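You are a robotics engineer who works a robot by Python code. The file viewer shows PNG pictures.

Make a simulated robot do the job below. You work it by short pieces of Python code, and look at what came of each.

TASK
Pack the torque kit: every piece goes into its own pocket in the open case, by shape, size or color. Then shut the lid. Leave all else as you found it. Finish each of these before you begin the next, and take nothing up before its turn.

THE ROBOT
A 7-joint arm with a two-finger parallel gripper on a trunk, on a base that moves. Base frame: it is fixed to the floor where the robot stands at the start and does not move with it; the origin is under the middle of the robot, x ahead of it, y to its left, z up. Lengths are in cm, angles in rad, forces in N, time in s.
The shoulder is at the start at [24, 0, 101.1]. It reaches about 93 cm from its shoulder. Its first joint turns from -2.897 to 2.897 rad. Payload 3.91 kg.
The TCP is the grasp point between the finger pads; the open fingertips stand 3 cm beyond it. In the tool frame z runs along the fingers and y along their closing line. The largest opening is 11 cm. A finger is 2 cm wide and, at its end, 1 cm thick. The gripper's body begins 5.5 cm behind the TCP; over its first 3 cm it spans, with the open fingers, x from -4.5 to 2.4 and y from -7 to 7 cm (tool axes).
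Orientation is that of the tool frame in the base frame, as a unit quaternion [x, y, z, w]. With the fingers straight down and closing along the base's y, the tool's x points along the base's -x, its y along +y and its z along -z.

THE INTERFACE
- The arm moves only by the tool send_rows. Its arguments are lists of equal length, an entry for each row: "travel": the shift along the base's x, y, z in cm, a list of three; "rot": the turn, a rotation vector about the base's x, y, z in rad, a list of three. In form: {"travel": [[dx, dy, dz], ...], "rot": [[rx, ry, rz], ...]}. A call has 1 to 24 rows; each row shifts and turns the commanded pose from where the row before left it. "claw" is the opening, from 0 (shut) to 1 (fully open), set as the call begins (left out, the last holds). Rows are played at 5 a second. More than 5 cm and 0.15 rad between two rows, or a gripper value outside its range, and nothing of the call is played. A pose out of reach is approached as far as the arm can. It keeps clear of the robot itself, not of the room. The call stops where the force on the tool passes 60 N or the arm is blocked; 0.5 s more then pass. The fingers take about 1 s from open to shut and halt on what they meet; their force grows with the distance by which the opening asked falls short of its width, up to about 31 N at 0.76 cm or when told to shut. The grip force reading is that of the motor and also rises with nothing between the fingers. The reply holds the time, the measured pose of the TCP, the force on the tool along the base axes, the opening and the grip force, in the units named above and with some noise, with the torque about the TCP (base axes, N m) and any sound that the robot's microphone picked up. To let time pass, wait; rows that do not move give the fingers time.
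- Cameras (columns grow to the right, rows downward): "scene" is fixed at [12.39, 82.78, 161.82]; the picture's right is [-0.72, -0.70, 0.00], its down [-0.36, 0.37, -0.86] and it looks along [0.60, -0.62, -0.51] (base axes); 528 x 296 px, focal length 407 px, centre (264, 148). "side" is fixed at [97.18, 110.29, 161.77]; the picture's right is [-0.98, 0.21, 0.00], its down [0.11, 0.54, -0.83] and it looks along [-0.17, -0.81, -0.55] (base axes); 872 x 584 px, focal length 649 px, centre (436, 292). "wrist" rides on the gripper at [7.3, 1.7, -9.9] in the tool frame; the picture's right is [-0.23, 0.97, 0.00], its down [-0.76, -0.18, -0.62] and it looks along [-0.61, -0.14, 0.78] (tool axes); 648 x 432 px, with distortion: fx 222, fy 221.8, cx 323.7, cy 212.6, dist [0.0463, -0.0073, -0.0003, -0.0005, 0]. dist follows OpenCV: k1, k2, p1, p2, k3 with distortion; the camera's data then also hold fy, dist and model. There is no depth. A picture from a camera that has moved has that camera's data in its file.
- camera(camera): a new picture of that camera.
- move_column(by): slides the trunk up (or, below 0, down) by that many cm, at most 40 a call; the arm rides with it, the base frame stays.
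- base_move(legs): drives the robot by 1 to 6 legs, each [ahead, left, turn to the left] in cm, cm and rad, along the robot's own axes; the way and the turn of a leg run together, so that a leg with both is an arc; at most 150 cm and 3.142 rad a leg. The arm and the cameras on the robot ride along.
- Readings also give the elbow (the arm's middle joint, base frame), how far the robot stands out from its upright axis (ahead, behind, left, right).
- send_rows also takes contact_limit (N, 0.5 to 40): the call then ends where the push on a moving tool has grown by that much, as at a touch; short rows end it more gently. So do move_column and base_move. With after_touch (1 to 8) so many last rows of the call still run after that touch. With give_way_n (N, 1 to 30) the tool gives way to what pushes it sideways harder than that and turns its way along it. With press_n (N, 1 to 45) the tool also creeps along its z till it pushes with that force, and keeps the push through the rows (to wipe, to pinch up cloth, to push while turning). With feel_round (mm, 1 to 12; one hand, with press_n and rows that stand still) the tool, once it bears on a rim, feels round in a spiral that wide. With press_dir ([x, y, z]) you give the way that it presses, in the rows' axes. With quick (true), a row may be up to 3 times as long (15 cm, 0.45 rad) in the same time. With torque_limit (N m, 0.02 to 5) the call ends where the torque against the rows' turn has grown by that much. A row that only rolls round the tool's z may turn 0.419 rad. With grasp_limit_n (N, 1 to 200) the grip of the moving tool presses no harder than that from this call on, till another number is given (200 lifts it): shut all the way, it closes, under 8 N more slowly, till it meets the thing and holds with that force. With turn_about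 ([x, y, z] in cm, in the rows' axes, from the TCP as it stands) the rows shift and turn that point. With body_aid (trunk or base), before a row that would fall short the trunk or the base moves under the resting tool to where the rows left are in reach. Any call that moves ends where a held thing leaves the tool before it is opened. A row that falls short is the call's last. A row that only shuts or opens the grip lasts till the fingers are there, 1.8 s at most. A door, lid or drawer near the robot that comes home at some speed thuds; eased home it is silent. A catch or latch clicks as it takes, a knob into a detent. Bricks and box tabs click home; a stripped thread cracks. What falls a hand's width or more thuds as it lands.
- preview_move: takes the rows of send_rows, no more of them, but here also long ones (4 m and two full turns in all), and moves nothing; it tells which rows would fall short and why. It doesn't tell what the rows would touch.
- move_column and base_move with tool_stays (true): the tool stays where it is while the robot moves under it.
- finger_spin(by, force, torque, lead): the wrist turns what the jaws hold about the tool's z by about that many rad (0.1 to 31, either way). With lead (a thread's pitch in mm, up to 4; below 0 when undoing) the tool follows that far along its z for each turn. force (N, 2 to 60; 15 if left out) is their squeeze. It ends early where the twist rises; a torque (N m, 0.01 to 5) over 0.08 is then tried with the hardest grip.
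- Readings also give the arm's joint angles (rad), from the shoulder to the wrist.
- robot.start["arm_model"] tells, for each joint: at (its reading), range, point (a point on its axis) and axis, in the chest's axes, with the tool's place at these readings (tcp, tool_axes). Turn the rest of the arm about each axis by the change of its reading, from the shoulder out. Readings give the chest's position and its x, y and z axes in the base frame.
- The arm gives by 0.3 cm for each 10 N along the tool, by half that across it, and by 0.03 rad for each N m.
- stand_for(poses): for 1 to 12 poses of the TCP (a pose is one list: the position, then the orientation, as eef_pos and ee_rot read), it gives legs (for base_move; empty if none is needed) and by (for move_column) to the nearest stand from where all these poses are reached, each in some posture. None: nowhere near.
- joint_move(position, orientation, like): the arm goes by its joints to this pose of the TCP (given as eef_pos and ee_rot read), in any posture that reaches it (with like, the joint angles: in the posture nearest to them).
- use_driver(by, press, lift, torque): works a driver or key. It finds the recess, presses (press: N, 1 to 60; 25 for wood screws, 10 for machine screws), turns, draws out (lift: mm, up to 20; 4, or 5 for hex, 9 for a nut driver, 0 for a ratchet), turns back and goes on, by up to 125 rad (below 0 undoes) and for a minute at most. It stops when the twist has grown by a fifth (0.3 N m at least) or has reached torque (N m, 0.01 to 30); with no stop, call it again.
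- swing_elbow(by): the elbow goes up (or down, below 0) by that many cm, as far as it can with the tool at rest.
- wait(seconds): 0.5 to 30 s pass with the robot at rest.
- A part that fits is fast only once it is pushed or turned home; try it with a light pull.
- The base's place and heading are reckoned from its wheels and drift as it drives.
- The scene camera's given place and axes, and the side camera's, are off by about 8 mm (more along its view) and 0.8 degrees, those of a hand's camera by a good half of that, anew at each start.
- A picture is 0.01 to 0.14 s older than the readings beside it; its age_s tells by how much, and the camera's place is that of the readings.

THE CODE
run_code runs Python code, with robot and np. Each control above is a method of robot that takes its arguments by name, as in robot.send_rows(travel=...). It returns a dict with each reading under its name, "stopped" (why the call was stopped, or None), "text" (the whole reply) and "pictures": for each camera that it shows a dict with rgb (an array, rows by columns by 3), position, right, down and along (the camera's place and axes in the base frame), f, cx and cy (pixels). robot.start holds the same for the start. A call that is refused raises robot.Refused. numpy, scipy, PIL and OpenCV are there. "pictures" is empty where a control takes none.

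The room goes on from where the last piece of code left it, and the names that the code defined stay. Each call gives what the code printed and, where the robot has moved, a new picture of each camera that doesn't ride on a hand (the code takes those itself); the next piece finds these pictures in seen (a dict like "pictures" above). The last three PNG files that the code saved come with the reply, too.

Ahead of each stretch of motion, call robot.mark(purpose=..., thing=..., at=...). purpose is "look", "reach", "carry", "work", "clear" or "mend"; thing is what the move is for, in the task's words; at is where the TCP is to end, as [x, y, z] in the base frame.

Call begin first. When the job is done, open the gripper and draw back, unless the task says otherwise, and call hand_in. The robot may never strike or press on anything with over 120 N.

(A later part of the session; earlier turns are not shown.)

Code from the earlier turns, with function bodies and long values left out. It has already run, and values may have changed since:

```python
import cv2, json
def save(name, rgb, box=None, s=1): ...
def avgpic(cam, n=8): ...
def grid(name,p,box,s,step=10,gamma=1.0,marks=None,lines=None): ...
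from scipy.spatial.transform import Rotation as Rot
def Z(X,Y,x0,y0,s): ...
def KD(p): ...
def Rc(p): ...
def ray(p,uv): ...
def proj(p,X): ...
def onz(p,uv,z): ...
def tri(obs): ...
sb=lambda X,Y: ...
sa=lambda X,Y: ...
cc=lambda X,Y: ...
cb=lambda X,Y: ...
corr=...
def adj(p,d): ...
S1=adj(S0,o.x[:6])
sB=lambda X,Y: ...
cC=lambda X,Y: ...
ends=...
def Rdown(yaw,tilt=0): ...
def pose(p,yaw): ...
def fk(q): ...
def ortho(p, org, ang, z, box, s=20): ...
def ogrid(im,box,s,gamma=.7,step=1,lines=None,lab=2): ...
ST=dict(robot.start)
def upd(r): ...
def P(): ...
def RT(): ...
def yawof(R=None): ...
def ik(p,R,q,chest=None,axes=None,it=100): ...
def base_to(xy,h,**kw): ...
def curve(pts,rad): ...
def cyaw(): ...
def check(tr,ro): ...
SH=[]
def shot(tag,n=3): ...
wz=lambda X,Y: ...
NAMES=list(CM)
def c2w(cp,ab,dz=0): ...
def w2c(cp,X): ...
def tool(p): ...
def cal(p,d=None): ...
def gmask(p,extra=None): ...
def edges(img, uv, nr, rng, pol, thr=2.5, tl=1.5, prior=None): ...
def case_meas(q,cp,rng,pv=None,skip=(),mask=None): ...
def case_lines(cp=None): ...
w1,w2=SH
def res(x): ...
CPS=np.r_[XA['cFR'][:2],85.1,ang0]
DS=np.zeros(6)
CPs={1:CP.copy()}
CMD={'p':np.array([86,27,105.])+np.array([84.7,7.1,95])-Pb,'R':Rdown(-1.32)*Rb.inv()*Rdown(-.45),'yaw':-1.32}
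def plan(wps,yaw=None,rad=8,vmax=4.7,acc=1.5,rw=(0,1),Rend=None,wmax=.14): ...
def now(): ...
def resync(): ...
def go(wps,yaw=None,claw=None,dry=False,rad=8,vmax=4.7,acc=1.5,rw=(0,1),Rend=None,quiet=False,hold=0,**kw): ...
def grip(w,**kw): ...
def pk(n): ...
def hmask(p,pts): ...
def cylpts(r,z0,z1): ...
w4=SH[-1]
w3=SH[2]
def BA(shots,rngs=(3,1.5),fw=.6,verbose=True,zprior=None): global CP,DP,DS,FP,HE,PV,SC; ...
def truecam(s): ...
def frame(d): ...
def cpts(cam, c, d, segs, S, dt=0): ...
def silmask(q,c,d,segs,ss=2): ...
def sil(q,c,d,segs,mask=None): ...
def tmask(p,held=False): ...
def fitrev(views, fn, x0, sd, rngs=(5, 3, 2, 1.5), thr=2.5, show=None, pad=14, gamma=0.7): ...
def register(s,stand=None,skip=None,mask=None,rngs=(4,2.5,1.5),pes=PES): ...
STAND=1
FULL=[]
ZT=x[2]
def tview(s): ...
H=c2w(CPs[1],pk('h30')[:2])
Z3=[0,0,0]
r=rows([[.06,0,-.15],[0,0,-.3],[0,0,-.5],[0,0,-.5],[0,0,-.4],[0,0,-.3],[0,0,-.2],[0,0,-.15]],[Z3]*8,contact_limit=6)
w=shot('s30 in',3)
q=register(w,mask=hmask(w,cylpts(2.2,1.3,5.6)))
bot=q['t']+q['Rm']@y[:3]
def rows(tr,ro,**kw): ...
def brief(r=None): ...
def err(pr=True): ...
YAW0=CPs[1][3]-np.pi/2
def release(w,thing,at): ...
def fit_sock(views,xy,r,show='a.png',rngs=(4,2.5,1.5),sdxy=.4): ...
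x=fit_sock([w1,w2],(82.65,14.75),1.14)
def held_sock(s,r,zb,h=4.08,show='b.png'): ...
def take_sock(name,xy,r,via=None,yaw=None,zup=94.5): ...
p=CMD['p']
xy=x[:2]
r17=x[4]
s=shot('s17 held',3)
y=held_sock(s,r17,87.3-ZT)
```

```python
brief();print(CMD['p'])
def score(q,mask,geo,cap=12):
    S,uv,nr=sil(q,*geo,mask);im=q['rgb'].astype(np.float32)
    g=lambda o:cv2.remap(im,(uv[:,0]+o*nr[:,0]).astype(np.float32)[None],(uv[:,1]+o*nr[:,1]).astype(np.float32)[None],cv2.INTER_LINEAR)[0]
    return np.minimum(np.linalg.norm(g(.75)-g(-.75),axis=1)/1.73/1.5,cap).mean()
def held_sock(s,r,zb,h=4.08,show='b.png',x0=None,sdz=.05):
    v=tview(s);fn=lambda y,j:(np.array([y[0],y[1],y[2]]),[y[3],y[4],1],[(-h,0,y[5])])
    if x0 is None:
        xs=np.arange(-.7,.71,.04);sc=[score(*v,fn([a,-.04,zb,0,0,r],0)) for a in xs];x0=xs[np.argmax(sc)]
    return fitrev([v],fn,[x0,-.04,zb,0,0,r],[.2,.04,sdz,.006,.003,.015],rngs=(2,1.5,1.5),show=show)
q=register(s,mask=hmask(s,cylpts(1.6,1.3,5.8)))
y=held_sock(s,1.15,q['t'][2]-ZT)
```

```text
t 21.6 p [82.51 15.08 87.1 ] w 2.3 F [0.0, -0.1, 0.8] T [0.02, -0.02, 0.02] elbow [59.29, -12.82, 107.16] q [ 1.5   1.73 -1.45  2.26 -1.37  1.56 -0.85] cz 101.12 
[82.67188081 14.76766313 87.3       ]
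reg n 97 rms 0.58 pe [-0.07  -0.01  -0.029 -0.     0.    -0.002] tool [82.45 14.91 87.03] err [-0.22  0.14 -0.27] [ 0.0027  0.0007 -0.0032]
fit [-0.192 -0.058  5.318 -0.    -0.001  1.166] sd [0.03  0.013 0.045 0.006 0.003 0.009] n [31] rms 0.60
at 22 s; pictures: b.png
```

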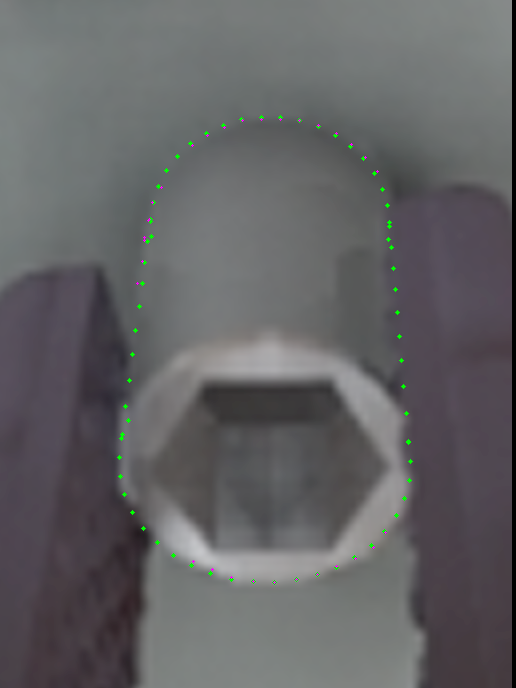

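```python
def over_hole(name,hn,y,e,via=None,gap=.5,zup=95,yaw=None):
    yaw=YAW0 if yaw is None else yaw
    H=c2w(CPs[STAND],pk(hn)[:2]);T=H+[0,0,gap]-Rdown(yaw).apply(y[:3])-e
    robot.mark(purpose='carry',thing=name,at=[float(T[0]),float(T[1]),float(T[2]-gap-1.7)])
    p=CMD['p'];wp=[(p[0],p[1],zup)]+(via or [])+[(T[0],T[1],zup)]
    go(wp+[T],yaw=yaw,rad=[(3,9)]+[12]*len(via or [])+[(9,2.5)],acc=1.2,rw=(.1,.85))
    return rim(hn,y)
def rim(hn,y):
    H=c2w(CPs[STAND],pk(hn)[:2])
    s=shot(hn+' rim',4);q=register(s,mask=hmask(s,cylpts(y[5]+.4,1.0,y[2]+.1)))
    y2=held_sock(s,y[5],y[2],x0=y[0],sdz=.02,show='b.png');bot=q['t']+q['Rm']@y2[:3];d=H-bot;print('to hole',d.round(3))
    t=np.linspace(0,6.3,40);R_=pk(hn)[2]
    grid('c.png',q,(250,110,400,240),5,step=0,gamma=.7,lines=[proj(q,H+np.c_[R_*np.cos(t),R_*np.sin(t),0*t])])
    return d,y2
y17=y;d,y17=over_hole('17 mm socket','h17',y17,np.array([-.1,.1,-.2]))
```

```text
11 rows t 24.1 p [105.48  27.72  91.1 ] w 2.3 F [0.3, 0.5, -1.4] T [0.0, -0.03, 0.03] elbow [77.91, 4.22, 108.78] q [ 0.77  1.79 -1.56  1.35 -1.36  1.63 -1.02] cz 101.12 
reg n 213 rms 0.75 pe [-0.153 -0.089 -0.027 -0.    -0.     0.002] tool [105.39  27.78  91.1 ] err [-0.33  0.18 -0.12] [ 0.0018  0.0012 -0.0008]
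fit [-0.22  -0.047  5.319 -0.003 -0.001  1.177] sd [0.017 0.011 0.02  0.005 0.003 0.008] n [33] rms 0.73
to hole [ 0.216 -0.061 -0.578]
at 24 s; pictures: scene, side, b.png, c.png
```

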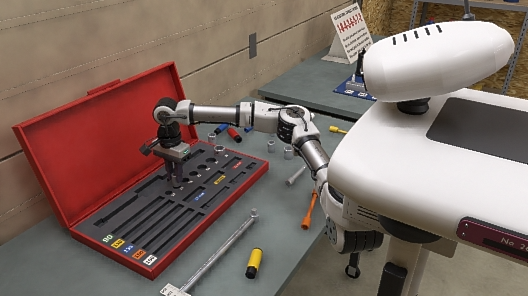

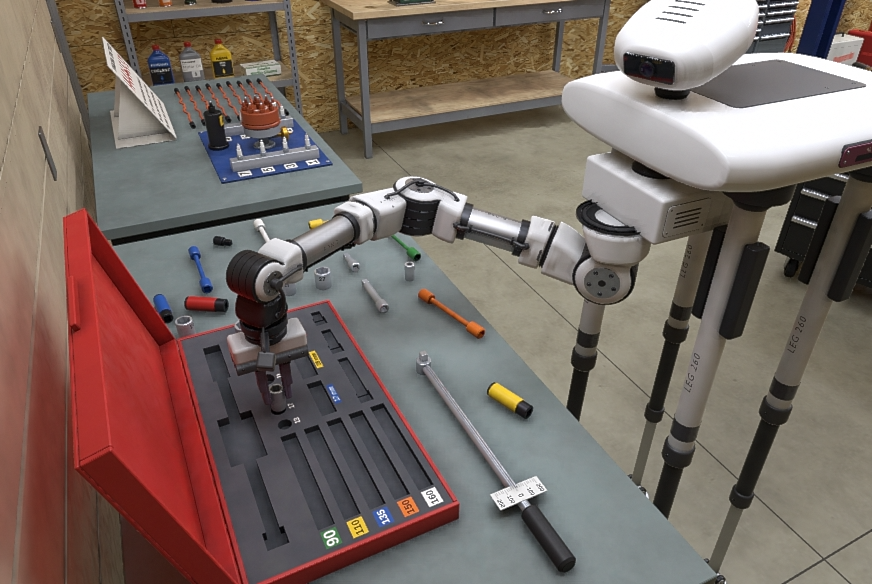

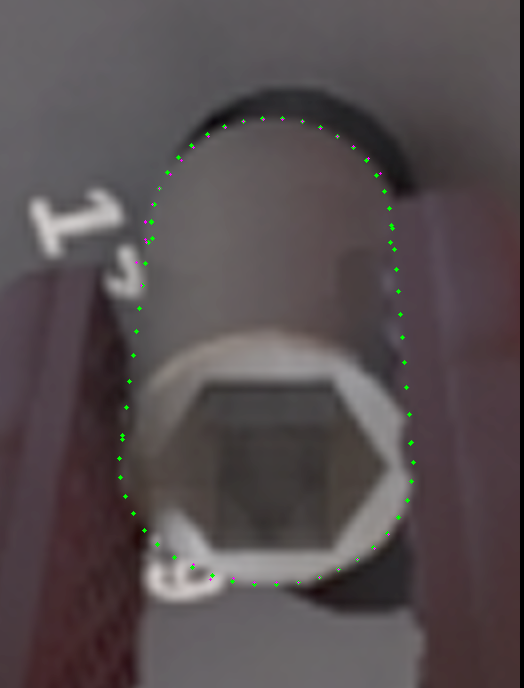

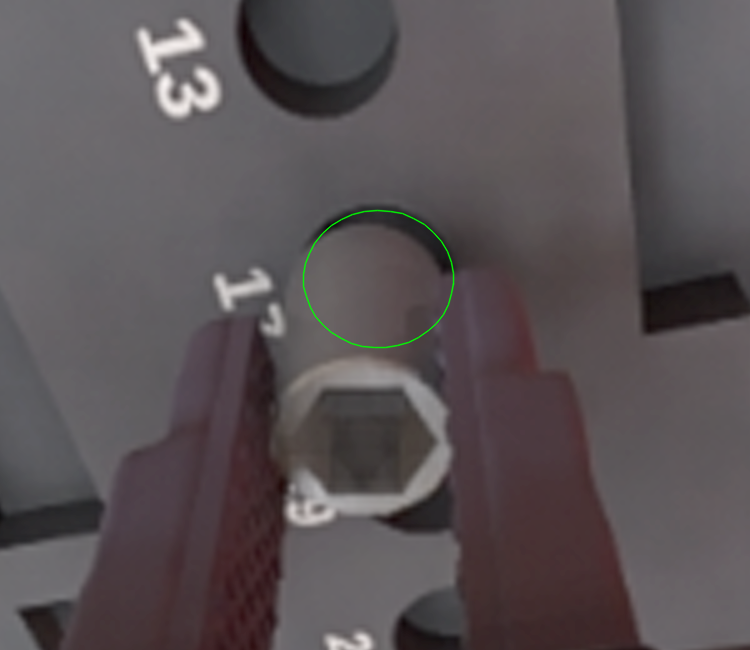

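```python
CAL=[w1,w2,w3,w4,SH[-1]]
BA(CAL,rngs=(2.5,1.5))
for n in [13,17,19,21,24,27,30]:print(n,pk('h%d'%n).round(3))
def rim2(s,hn,y):
    H=c2w(CPs[STAND],pk(hn)[:2]);q=truecam(s)
    y2=held_sock(s,y[5],y[2],x0=y[0],sdz=.02,show=None);bot=q['t']+q['Rm']@y2[:3];d=H-bot;print('to hole',d.round(3))
    t=np.linspace(0,6.3,40);R_=pk(hn)[2]
    grid('c.png',q,(230,10,420,240),5,step=0,gamma=.7,lines=[proj(q,c2w(CPs[STAND],L)) for L,n in zip(case_lines(),NAMES) if n in('h13','h17','h19','h21','h24')])
    return d,y2
d,y17=rim2(SH[-1],'h17',y17)
```

```text
HE [ 0.4179  0.2791 -0.4863  0.0078 -0.0006 -0.006 ] sd [0.0529 0.0297 0.0989 0.0014 0.0014 0.0019]
FP [0.958 2.98  0.057] SC [0.9894 0.9833] [0.002  0.0018] CP {1: array([94.87  , -3.2735, 85.1512,  0.2494])} [0.0504 0.0701 0.0018 0.1064]
pe [[-0.08    0.0698 -0.0117  0.0009 -0.0009  0.0011]
 [ 0.0506  0.0445  0.0533  0.0009 -0.0007 -0.0017]
 [ 0.0533 -0.0523 -0.0511 -0.0007  0.001  -0.0019]
 [ 0.0453 -0.0097  0.0204  0.0014 -0.0024 -0.0014]
 [-0.0691 -0.0523 -0.0108 -0.0002 -0.0008  0.0011]]
way1 452 rms 0.53; s30 hover 163 rms 0.41; s30 pre 95 rms 0.46; s30 over hole 158 rms 0.52; h17 rim 213 rms 0.41; 
finger res [-0.2  0.1  0.1  1.1  0.1 -0.6 -0.1 -1.6  0.2 -0.   0.1  0.8 -0.7  0.2  0.1 -0.3 -0.   0.8]
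13 [18.07  31.009  1.134]
17 [18.087 27.178  1.212]
19 [18.084 23.122  1.327]
21 [18.046 18.847  1.464]
24 [18.059 14.241  1.656]
27 [18.064  9.34   1.836]
30 [18.058  4.048  2.031]
fit [-0.226 -0.047  5.323 -0.004 -0.001  1.181] sd [0.017 0.011 0.02  0.005 0.003 0.008] n [33] rms 0.72
to hole [ 0.213 -0.072 -0.637]
at 24 s; pictures: c.png
```

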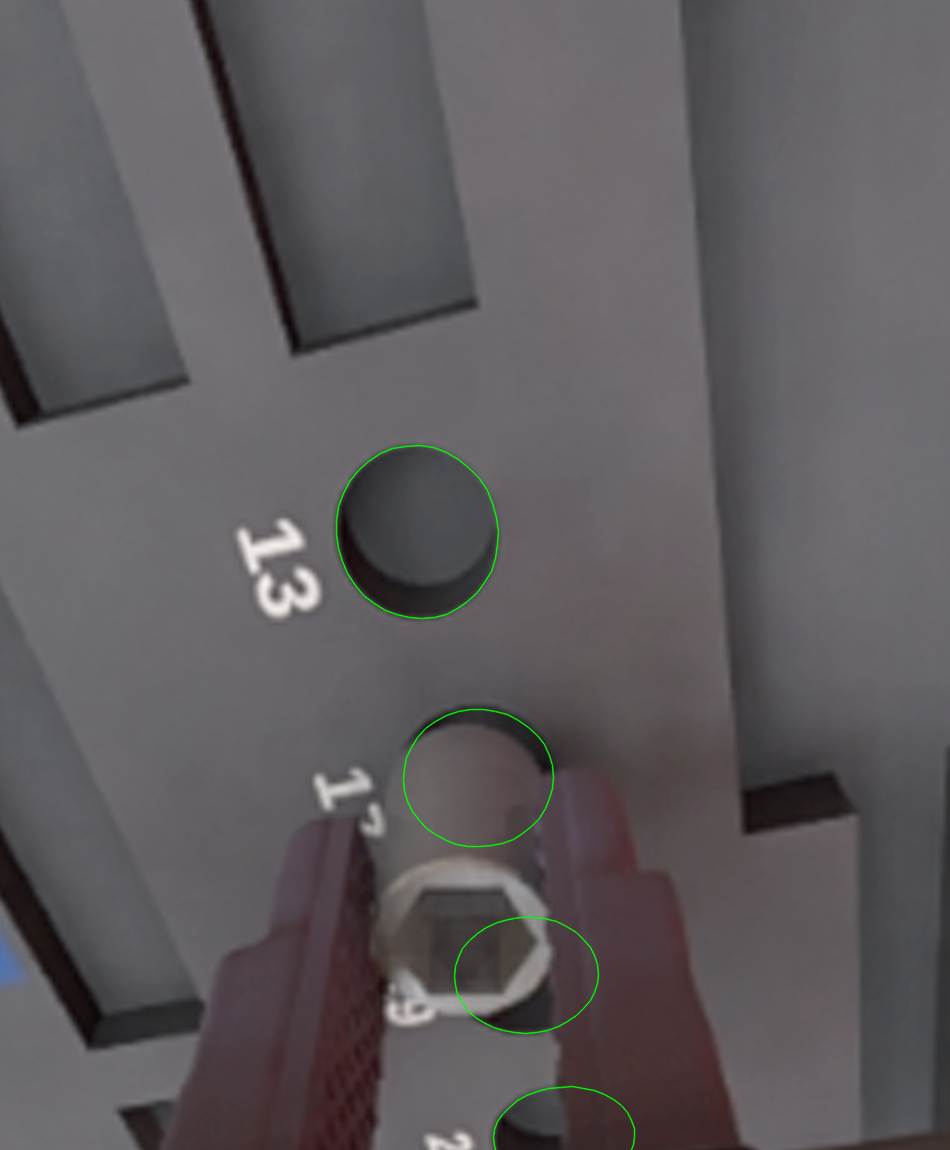

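```python
def insert(d,depth=1.62,lim=7,dyaw=0,dR=None):
    g=-d[2];a=max(g-.2,.05);rest=g-a+depth
    tr=[[d[0]*.65,d[1]*.65,-a*.5],[d[0]*.35,d[1]*.35,-a*.5]]
    rv=np.array([0,0,dyaw]) if dR is None else np.array(dR);ro=[list(rv*.65),list(rv*.35)]
    st=[.15,.25]+[(rest-.4-.25)/3]*3+[.25] if rest>1.2 else [.15]+[(rest-.3)/2]*2+[.15]
    tr+=[[0,0,-v] for v in st];ro+=[Z3]*len(st);z0=CMD['p'][2]
    r=rows([list(map(float,t)) for t in tr],[list(map(float,t)) for t in ro],contact_limit=lim);brief(r);return r
r=insert(d+[0,.02,0])
s=shot('s17 in',3);q=register(s,mask=hmask(s,cylpts(1.6,1.0,5.5)))
bot=q['t']+q['Rm']@y17[:3];print('bottom-hole',bot-c2w(CPs[1],pk('h17')[:2]))
grid('b.png',q,(240,110,420,250),5,step=0,gamma=.7)
```

```text
t 26.2 p [105.74  27.53  88.99] w 2.3 F [-4.6, 2.7, 1.8] T [0.1, 0.19, -0.03] elbow [77.82, 4.63, 107.65] q [ 0.77  1.76 -1.58  1.35 -1.38  1.6  -1.03] cz 101.13 
reg n 195 rms 0.51 pe [-0.1    0.09  -0.081  0.002 -0.002 -0.002] tool [105.71  27.71  88.99] err [-0.22  0.15  0.03] [ 0.0053  0.0027 -0.0011]
bottom-hole [ 0.01807161 -0.02167963 -1.48072313]
at 26 s; pictures: scene, side, b.png
```

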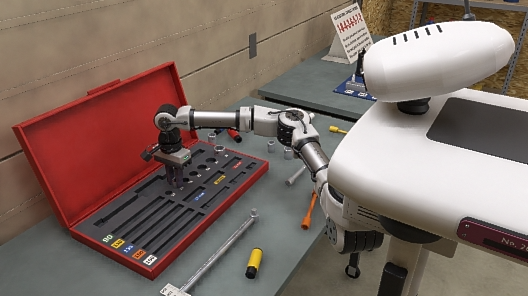

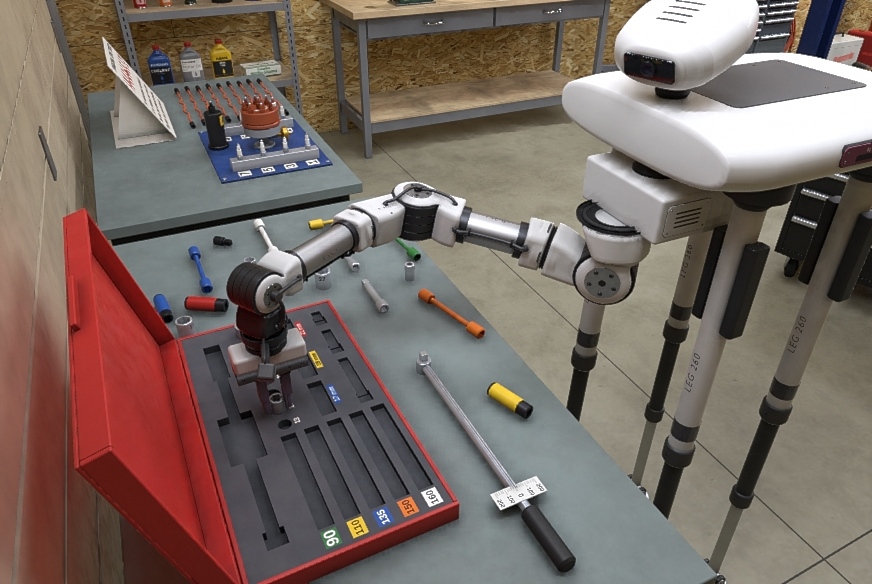

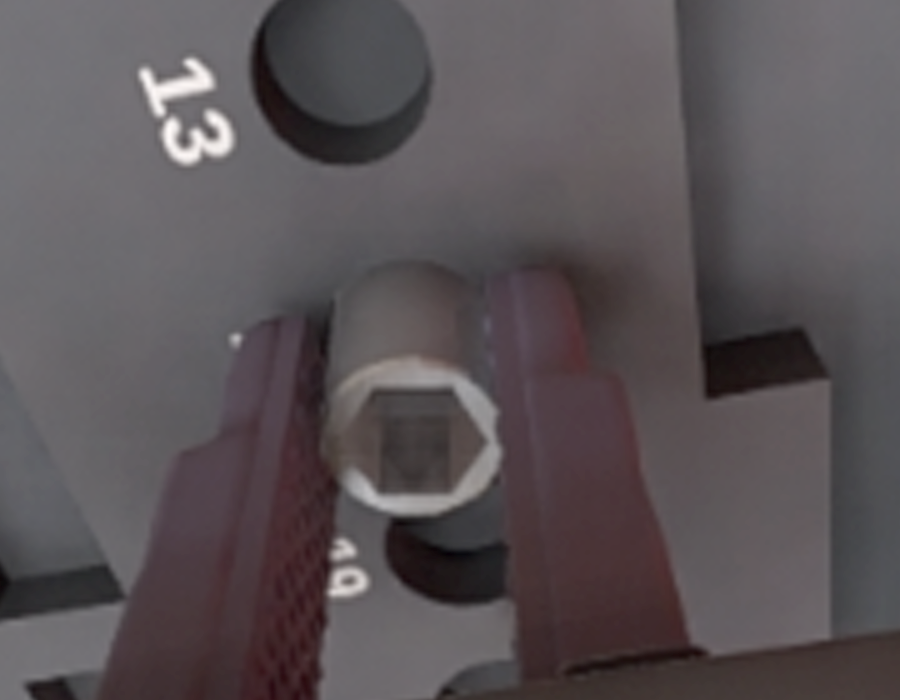

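```python
ZF=CPs[1][2];YAW0=CPs[1][3]-np.pi/2
def side2odo(X,z):
    # point found with the side camera at old heights -> odometry frame, through the case
    return None
SIDE=adj(S1,DS)
def fromside(uv,z,stand=None):
    cp=CPs[STAND if stand is None else stand];X=onz(SIDE,np.array(uv,float),CPS[2]+z-cp[2]);return c2w(cp,w2c(CPS,X),z-cp[2])
def sidecam(rgb=None):
    cp=CPs[STAND];q=dict(SIDE);Rz=Rot.from_rotvec([0,0,cp[3]-CPS[3]]).as_matrix()
    q['position']=Rz@(SIDE['position']-CPS[:3])+cp[:3];q['right'],q['down'],q['along']=Rc(SIDE)@Rz.T
    if rgb is not None:q['rgb']=rgb
    return q
def rough(k,r=1.1):
    A,B=[fromside(u,ZT+r) for u in ends[k]];return (A+B)/2,np.arctan2(*(B-A)[1::-1]),np.linalg.norm(A-B)
for k in ends:print(k,*[np.round(v,2) for v in rough(k)])
for k in('s13','s27','s21','s19','s24'):print(k,fromside(corr[k][0],85.75).round(2))
def stick_geo(x,j=0):
    L=x[3]/2;return np.array([x[0],x[1],x[9]+max(x[6],x[7])]),[np.cos(x[2]),np.sin(x[2]),0],[(-L,-L+x[4],x[6]),(-L+x[4],L-x[5],x[8]),(L-x[5],L,x[7])]
c,a,L=rough('orangeS')
V=lambda ws:[(truecam(w),tmask(w)) for w in ws]
xo=fitrev(V([w1,w2])+[(sidecam(),None)],stick_geo,[c[0],c[1],a,19,3.4,3.4,1.12,1.12,.48,ZT],[.5,.5,.03,.3,.4,.4,.08,.08,.08,.15],rngs=(6,4,2.5,1.5),show='a.png')
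```

```text
blueS [122.83 -25.56  82.8 ] 1.81 18.72
whiteS [107.83 -37.26  82.8 ] 1.8 18.94
yellowS [ 87.67 -44.09  82.8 ] -2.95 19.06
greenS [ 75.87 -29.7   82.8 ] 1.9 18.94
orangeS [70.37  3.06 82.8 ] 2.05 18.68
blueW [129.17 -10.96  82.8 ] 1.91 8.27
redW [120.42 -10.63  82.8 ] 2.84 8.96
yellowW [66.31 31.1  82.8 ] 2.1 8.57
adapter [118.44 -37.95  82.8 ] 2.68 4.78
extS [ 88.52 -22.13  82.8 ] 1.86 6.17
extL [85.08 -6.84 82.8 ] 1.81 11.39
wrench [73.89 40.84 82.8 ] 1.8 46.04
s13 [ 76.   -13.14  85.75]
s27 [ 95.49 -14.32  85.75]
s21 [102.99 -13.09  85.75]
s19 [111.22 -22.5   85.75]
s24 [123.49  -1.3   85.75]
fit [70.466  3.404  2.049 18.732  3.041  3.201  1.148  1.126  0.447 81.858] sd [0.009 0.017 0.001 0.028 0.032 0.013 0.009 0.006 0.004 0.018] n [167, 126, 170] rms 0.94
at 26 s; pictures: a.png
```

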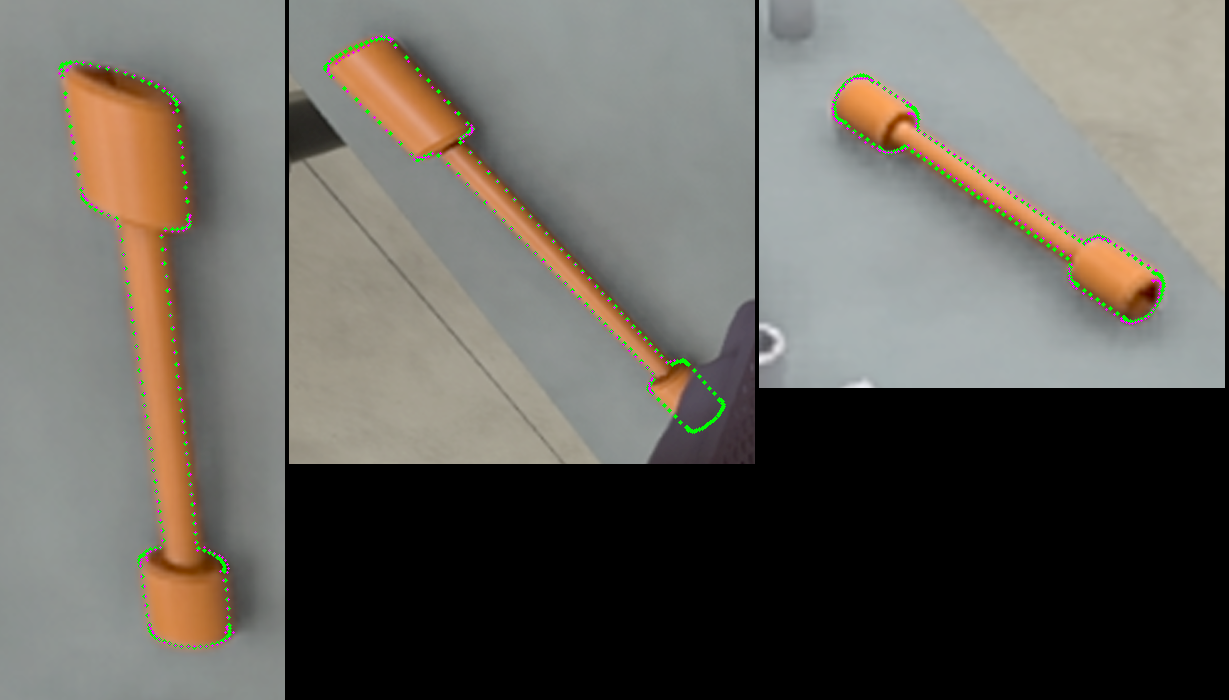

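```python
dv=np.array([np.cos(xo[2]),np.sin(xo[2])]);g=xo[:2]+1.2*dv;p=CMD['p']
go([(p[0],p[1],95),(g[0],g[1],97),(g[0],g[1],85.5)],yaw=xo[2]-np.pi,rad=[(3,9),(9,4)],dry=True)
go([(p[0],p[1],95),(g[0],g[1],97),(g[0],g[1],85.5),(g[0],g[1],95),(92,42,95),(92,42,88.5)],yaw=xo[2]-np.pi,rad=3,rw=(0,.3),dry=True)
print(ik((g[0],g[1],85.5),Rdown(xo[2]-np.pi),ST['joint angles']))
```

```text
15 rows: every row is in reach
27 rows: every row is in reach
(array([ 2.07096326,  1.67739741, -1.42654074,  2.51867555, -1.39143984,  1.56800825, -1.38238457]), np.float64(1.0811209556038648e-06), array([ 39.45879992, -15.04998061, 105.47146673]))
at 26 s; pictures: scene, side
```

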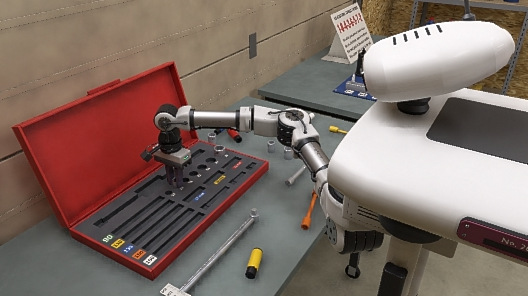

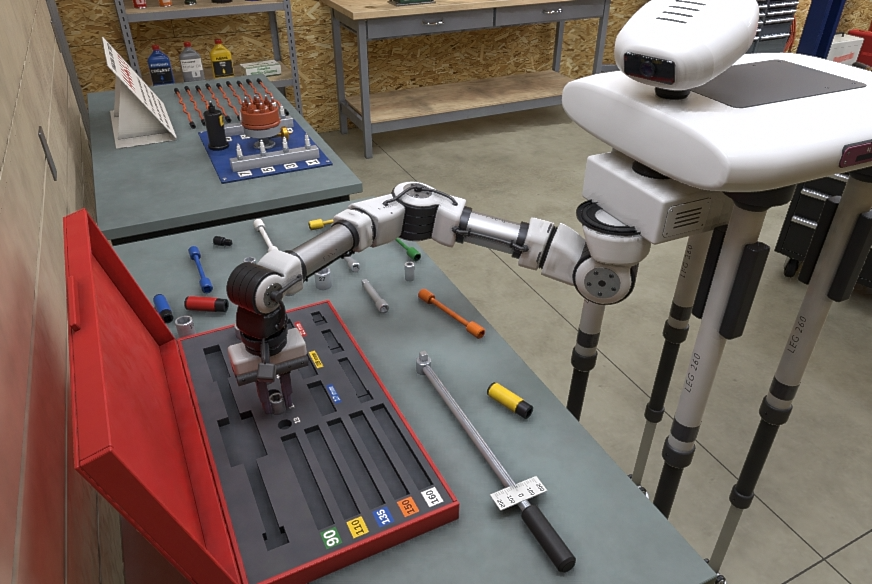

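```python
E=np.array([-.22,.14,-.15])
release(3.4,'17 mm socket',CMD['p']+[0,0,5]);FULL.append('h17')
robot.mark(purpose='reach',thing='orange torque stick',at=[float(g[0]),float(g[1]),85.5])
p=CMD['p']
go([(p[0],p[1],96),(g[0]-E[0],g[1]-E[1],97),(g[0]-E[0],g[1]-E[1],93)],yaw=xo[2]-np.pi,rad=[(3,9),(9,3)],rw=(.1,.9))
so=shot('orange hover',4);q=register(so)
xo2=fitrev(V([w1,w2,so]),stick_geo,xo,[.5,.5,.03,.3,.4,.4,.08,.08,.08,.15],rngs=(4,2.5,1.5),show='a.png')
save('b.png',so['rgb'],(0,0,648,300),2.4)
```

```text
grip -> w 3.4 gf 0.1 F [0.5, 0.3, -0.2] T [0.0, -0.02, -0.01] t 27.4 None
14 rows t 30.7 p [70.01  4.24 92.96] w 3.4 F [-0.7, 0.4, 0.2] T [0.02, 0.02, 0.0] elbow [40.07, -15.05, 106.14] q [ 2.04  1.67 -1.18  2.45 -1.2   1.74 -1.38] cz 101.33 
reg n 55 rms 0.68 pe [ 0.018 -0.007  0.016  0.001 -0.003 -0.004] tool [70.11  4.22 92.82] err [-0.02 -0.11 -0.18] [-0.0003 -0.0028 -0.002 ]
fit [70.57   3.579  2.049 18.469  2.966  3.15   1.146  1.126  0.465 82.079] sd [0.005 0.01  0.001 0.02  0.026 0.009 0.008 0.005 0.003 0.012] n [165, 124, 147] rms 0.95
at 31 s; pictures: scene, side, a.png, b.png
```

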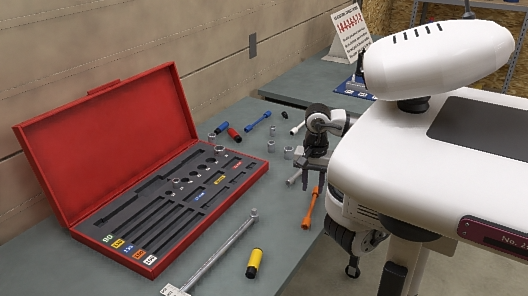

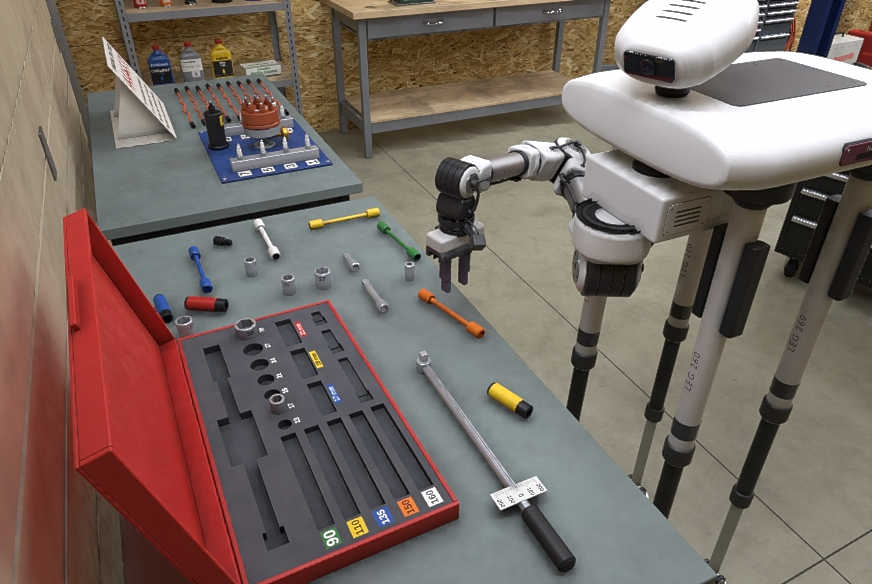

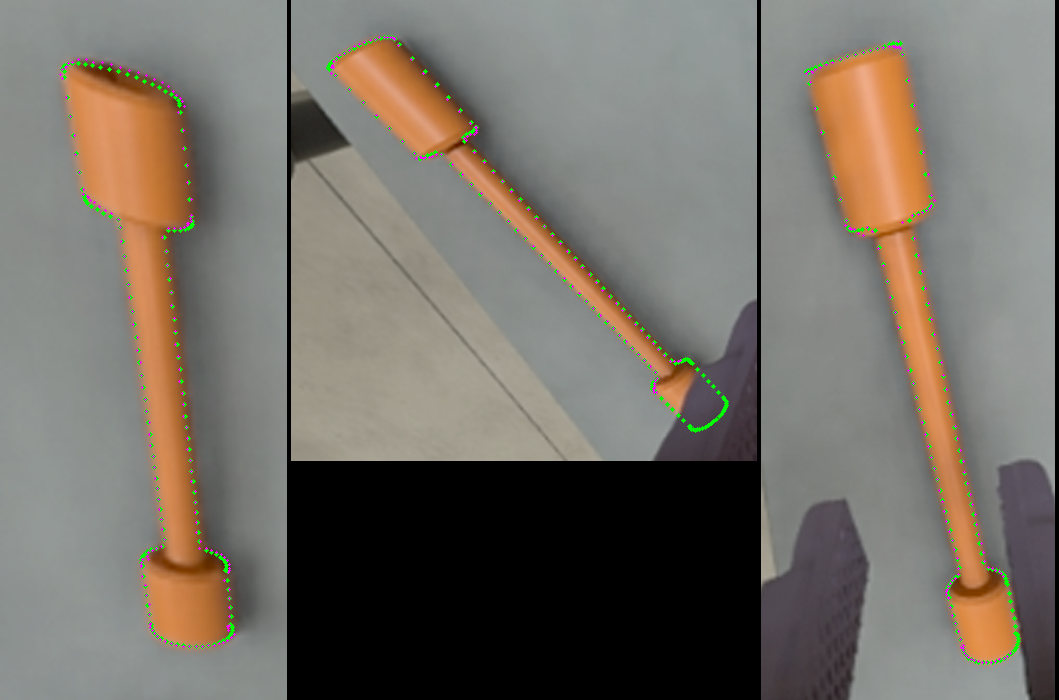

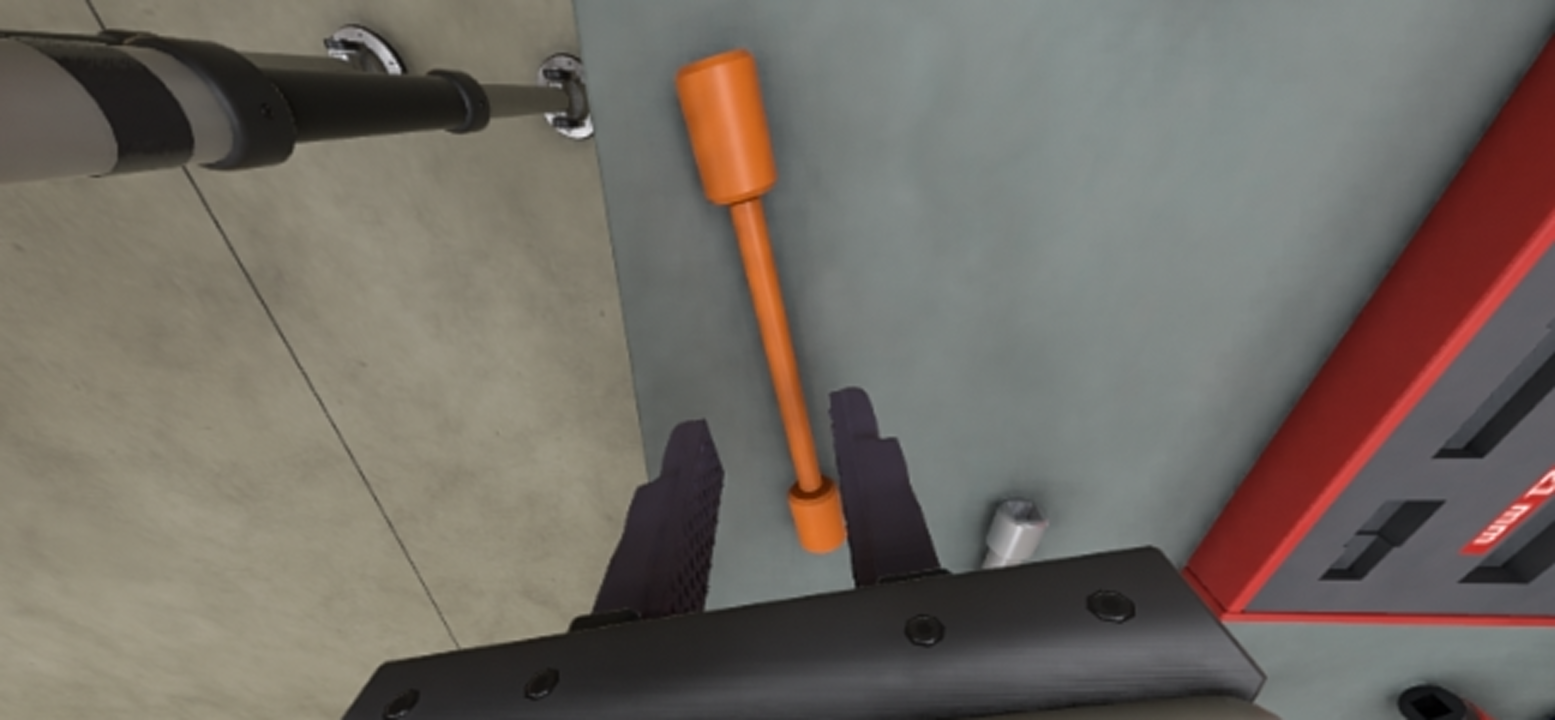

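```python
e=q['t']-CMD['p'];e[2]=-.12
g=xo2[:2]+1.1*dv
go([(g[0]-e[0],g[1]-e[1],85.6-e[2])],yaw=xo2[2]-np.pi,acc=1.0)
sp=shot('orange pre',4);q=register(sp)
xo3=fitrev(V([so,sp]),stick_geo,xo2,[.5,.5,.03,.3,.4,.4,.08,.08,.08,.3],rngs=(4,2.5,1.5),show='a.png')
save('b.png',sp['rgb'],(0,0,648,300),2.4)
print('tool z',q['t'][2],cal(sp)['t'][2],P()[2],'| hover',truecam(so)['t'][2],so['P'][2])
```

```text
5 rows t 32.1 p [69.89  4.57 85.66] w 3.4 F [0.1, -0.2, 0.3] T [-0.01, 0.01, -0.03] elbow [40.77, -15.31, 100.03] q [ 2.04  1.53 -1.36  2.52 -1.42  1.73 -1.35] cz 100.91 
case not seen
reg n 9 rms 0.00 pe [0. 0. 0. 0. 0. 0.] tool [69.93  4.47 85.61] err [-0.15 -0.19 -0.11] [ 0.0009 -0.0011 -0.    ]
fit [70.405  4.132  2.052 17.214  2.751  2.81   1.075  1.041  0.462 83.471] sd [0.009 0.036 0.001 0.075 0.041 0.02  0.013 0.007 0.004 0.08 ] n [136, 89] rms 0.97
tool z 85.61306146567532 85.61306146567533 85.66 | hover 92.82070102292137 92.96
at 32 s; pictures: scene, side, a.png, b.png
```

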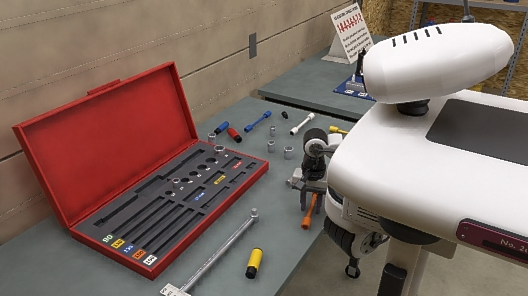

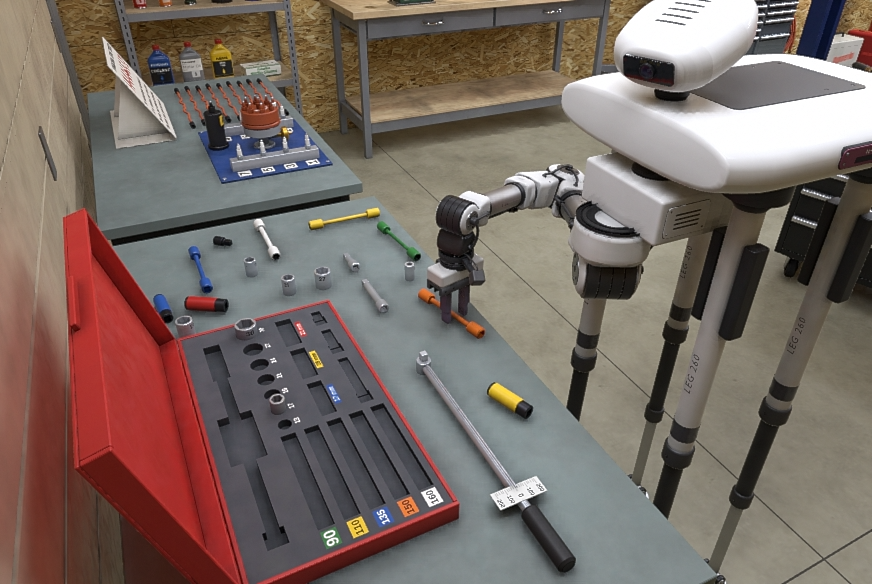

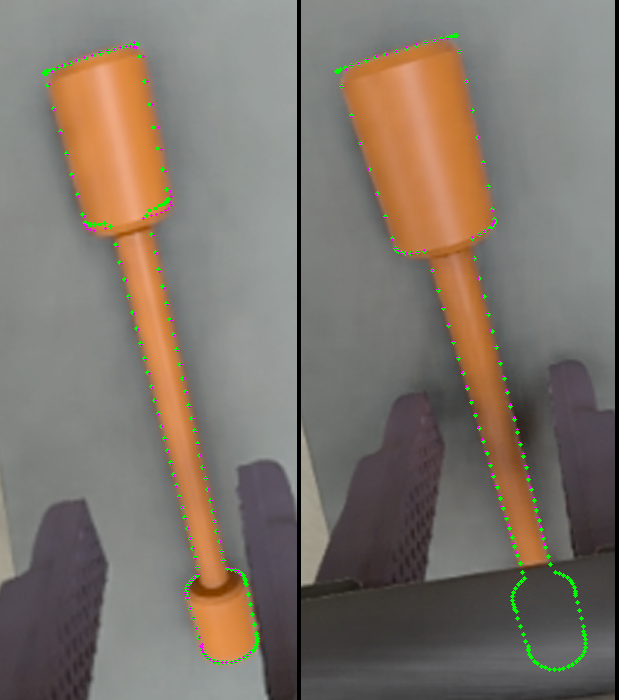

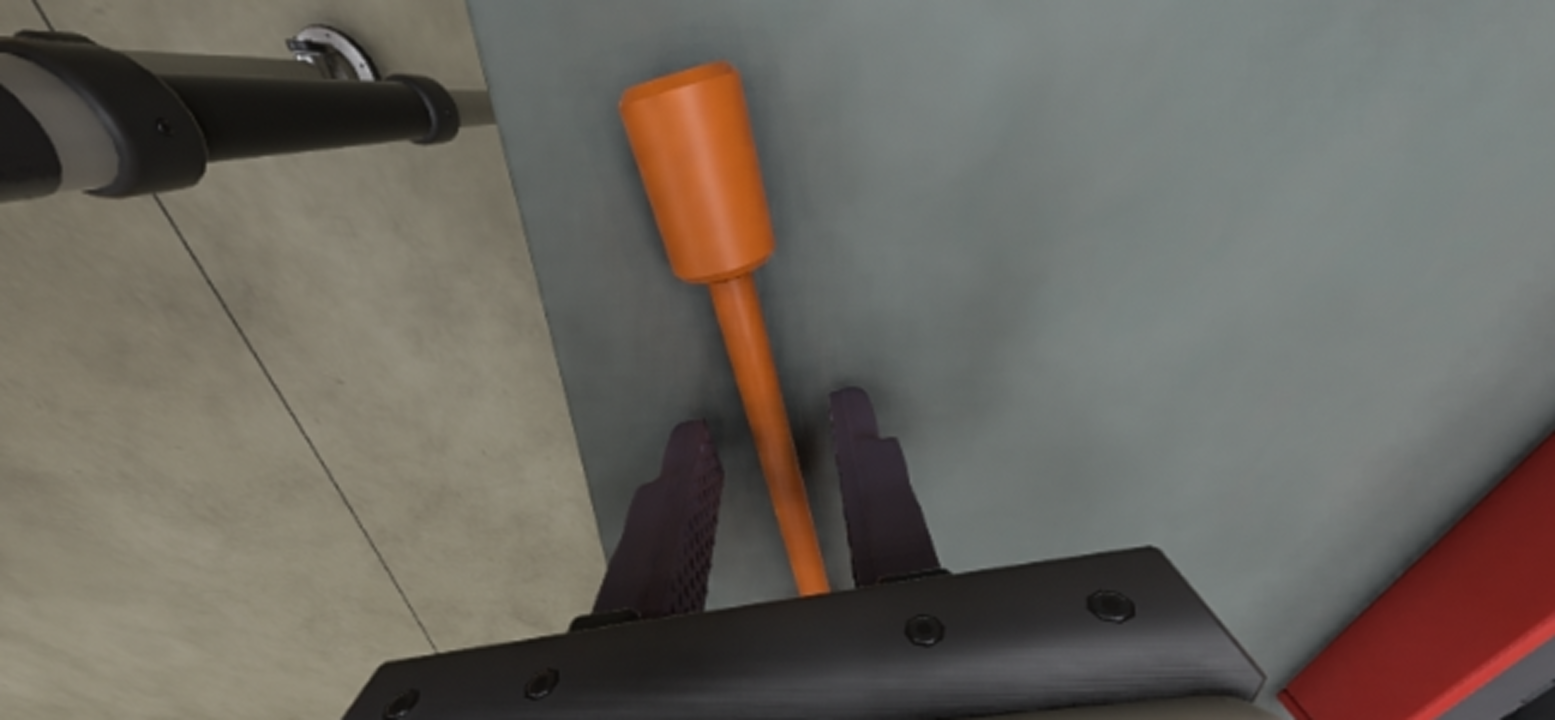

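```python
def cham(s0,s1,r,c=.15): return [(s0+c,s1-c,r),(s0,s1,r-c)]
def stick_segs(L,La,Lb,ra,rb,rs): return cham(-L/2,-L/2+La,ra)+[(-L/2+La,L/2-Lb,rs)]+cham(L/2-Lb,L/2,rb)
def sg2(x,j=0): return np.array([x[0],x[1],x[9]]),[np.cos(x[2]),np.sin(x[2]),0],stick_segs(*x[3:9])
for zt in(81.7,82.0):
    print(zt)
    for w in(w1,so,sp):
        x0=xo2.copy();x0[9]=zt+1.13;x0[3:6]=[18.9,3.3,3.4]
        xx=fitrev(V([w]),sg2,x0,[.5,.5,.03,.3,.4,.4,.08,.08,.08,.001],rngs=(5,3,2,1.5),show='a.png' if w is sp else 'b.png')
# bench height from the foot of the case's front wall in the side picture
qs=sidecam();cp=CPs[1]
grid('c.png',qs,(420,470,480,540),14,step=0,lines=[proj(qs,[c2w(cp,(0.03,57.1),0),c2w(cp,(0.03,57.1),-3.2),c2w(cp,(5,57.1),-3.2)])])
```

```text
81.7
fit [70.463  3.255  2.049 19.033  3.313  3.385  1.188  1.146  0.474 82.83 ] sd [0.006 0.011 0.001 0.023 0.032 0.02  0.009 0.008 0.006 0.001] n [208] rms 0.74
fit [70.649  3.366  2.049 18.937  3.288  3.359  1.186  1.161  0.503 82.83 ] sd [0.005 0.01  0.001 0.021 0.037 0.009 0.014 0.007 0.005 0.001] n [190] rms 0.65
fit [70.522  3.325  2.051 18.864  3.3    3.299  1.146  1.202  0.53  82.83 ] sd [0.066 0.127 0.001 0.287 0.4   0.01  0.08  0.005 0.004 0.001] n [116] rms 0.74
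82.0
fit [70.548  3.519  2.049 18.862  3.285  3.354  1.177  1.137  0.468 83.13 ] sd [0.006 0.011 0.001 0.022 0.032 0.019 0.009 0.008 0.006 0.001] n [209] rms 0.74
fit [70.613  3.496  2.049 18.653  3.231  3.312  1.176  1.145  0.496 83.13 ] sd [0.005 0.01  0.001 0.021 0.036 0.009 0.014 0.007 0.005 0.001] n [192] rms 0.65
fit [70.57   3.34   2.051 18.862  3.3    3.237  1.146  1.176  0.52  83.13 ] sd [0.067 0.127 0.001 0.287 0.4   0.01  0.08  0.004 0.004 0.001] n [115] rms 0.76
at 32 s; pictures: b.png, a.png, c.png
```

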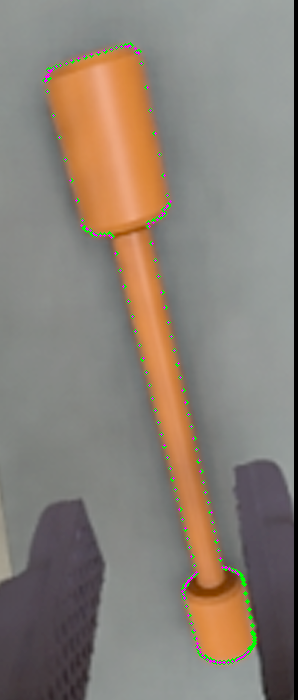

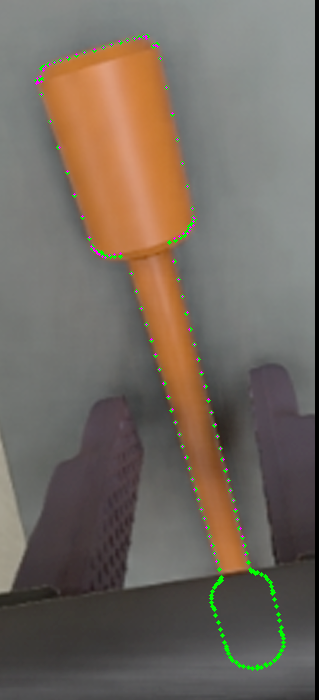

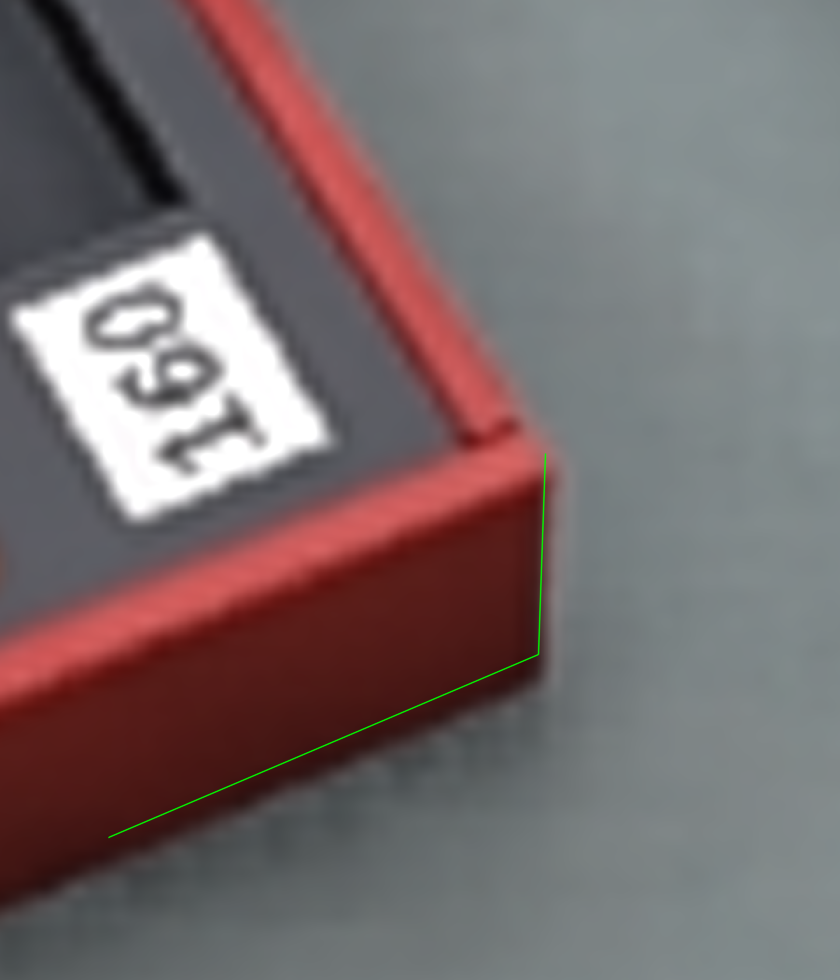

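```python
ZT=81.75
r=rows([[.05,0,-.12],Z3,Z3,Z3,Z3],[Z3]*5,claw=0);brief(r);print(r['gripper_force'])
sh=shot('orange held',4)
def held_lying(s,segs,x0,zax,show='b.png',sdz=.08,free=None,search=True,sdp=.01):
    # piece along the tool's x; y: centre x, y, z, yaw, pitch (tool frame), radius scale
    v=tview(s)
    fn=lambda y,j:(np.array(y[:3]),[np.cos(y[3]),np.sin(y[3]),y[4]],[(a,b,r+y[5]) for a,b,r in segs])
    y0=np.array(x0,float) if np.ndim(x0) else np.array([x0,-.05,zax,0,0,0])
    if search:
        xs=y0[0]+np.arange(-.6,.61,.05);y0[0]=xs[np.argmax([score(*v,fn(np.r_[a,y0[1:]],0),cap=25) for a in xs])]
    return fitrev([v],fn,y0,[.2,.06,sdz,.02,sdp,.03],rngs=(4,2.5,1.5),show=show)
SEG_ST=stick_segs(19.0,3.3,3.35,1.16,1.16,.5)
yo=held_lying(sh,SEG_ST,-1.2,2.6)
```

```text
t 33.2 p [70.04  4.48 85.66] w 0.99 F [0.0, -0.3, -1.0] T [0.0, 0.06, -0.02] elbow [40.21, -15.53, 100.82] q [ 2.05  1.55 -1.38  2.52 -1.42  1.7  -1.36] cz 101.0 
   | ['mean force: [-0.16, -0.19, -0.13]']
30.9
fit [-1.346 -0.024  2.556 -0.002  0.006  0.024] sd [0.004 0.013 0.041 0.002 0.006 0.005] n [79] rms 0.70
at 33 s; pictures: scene, side, b.png
```

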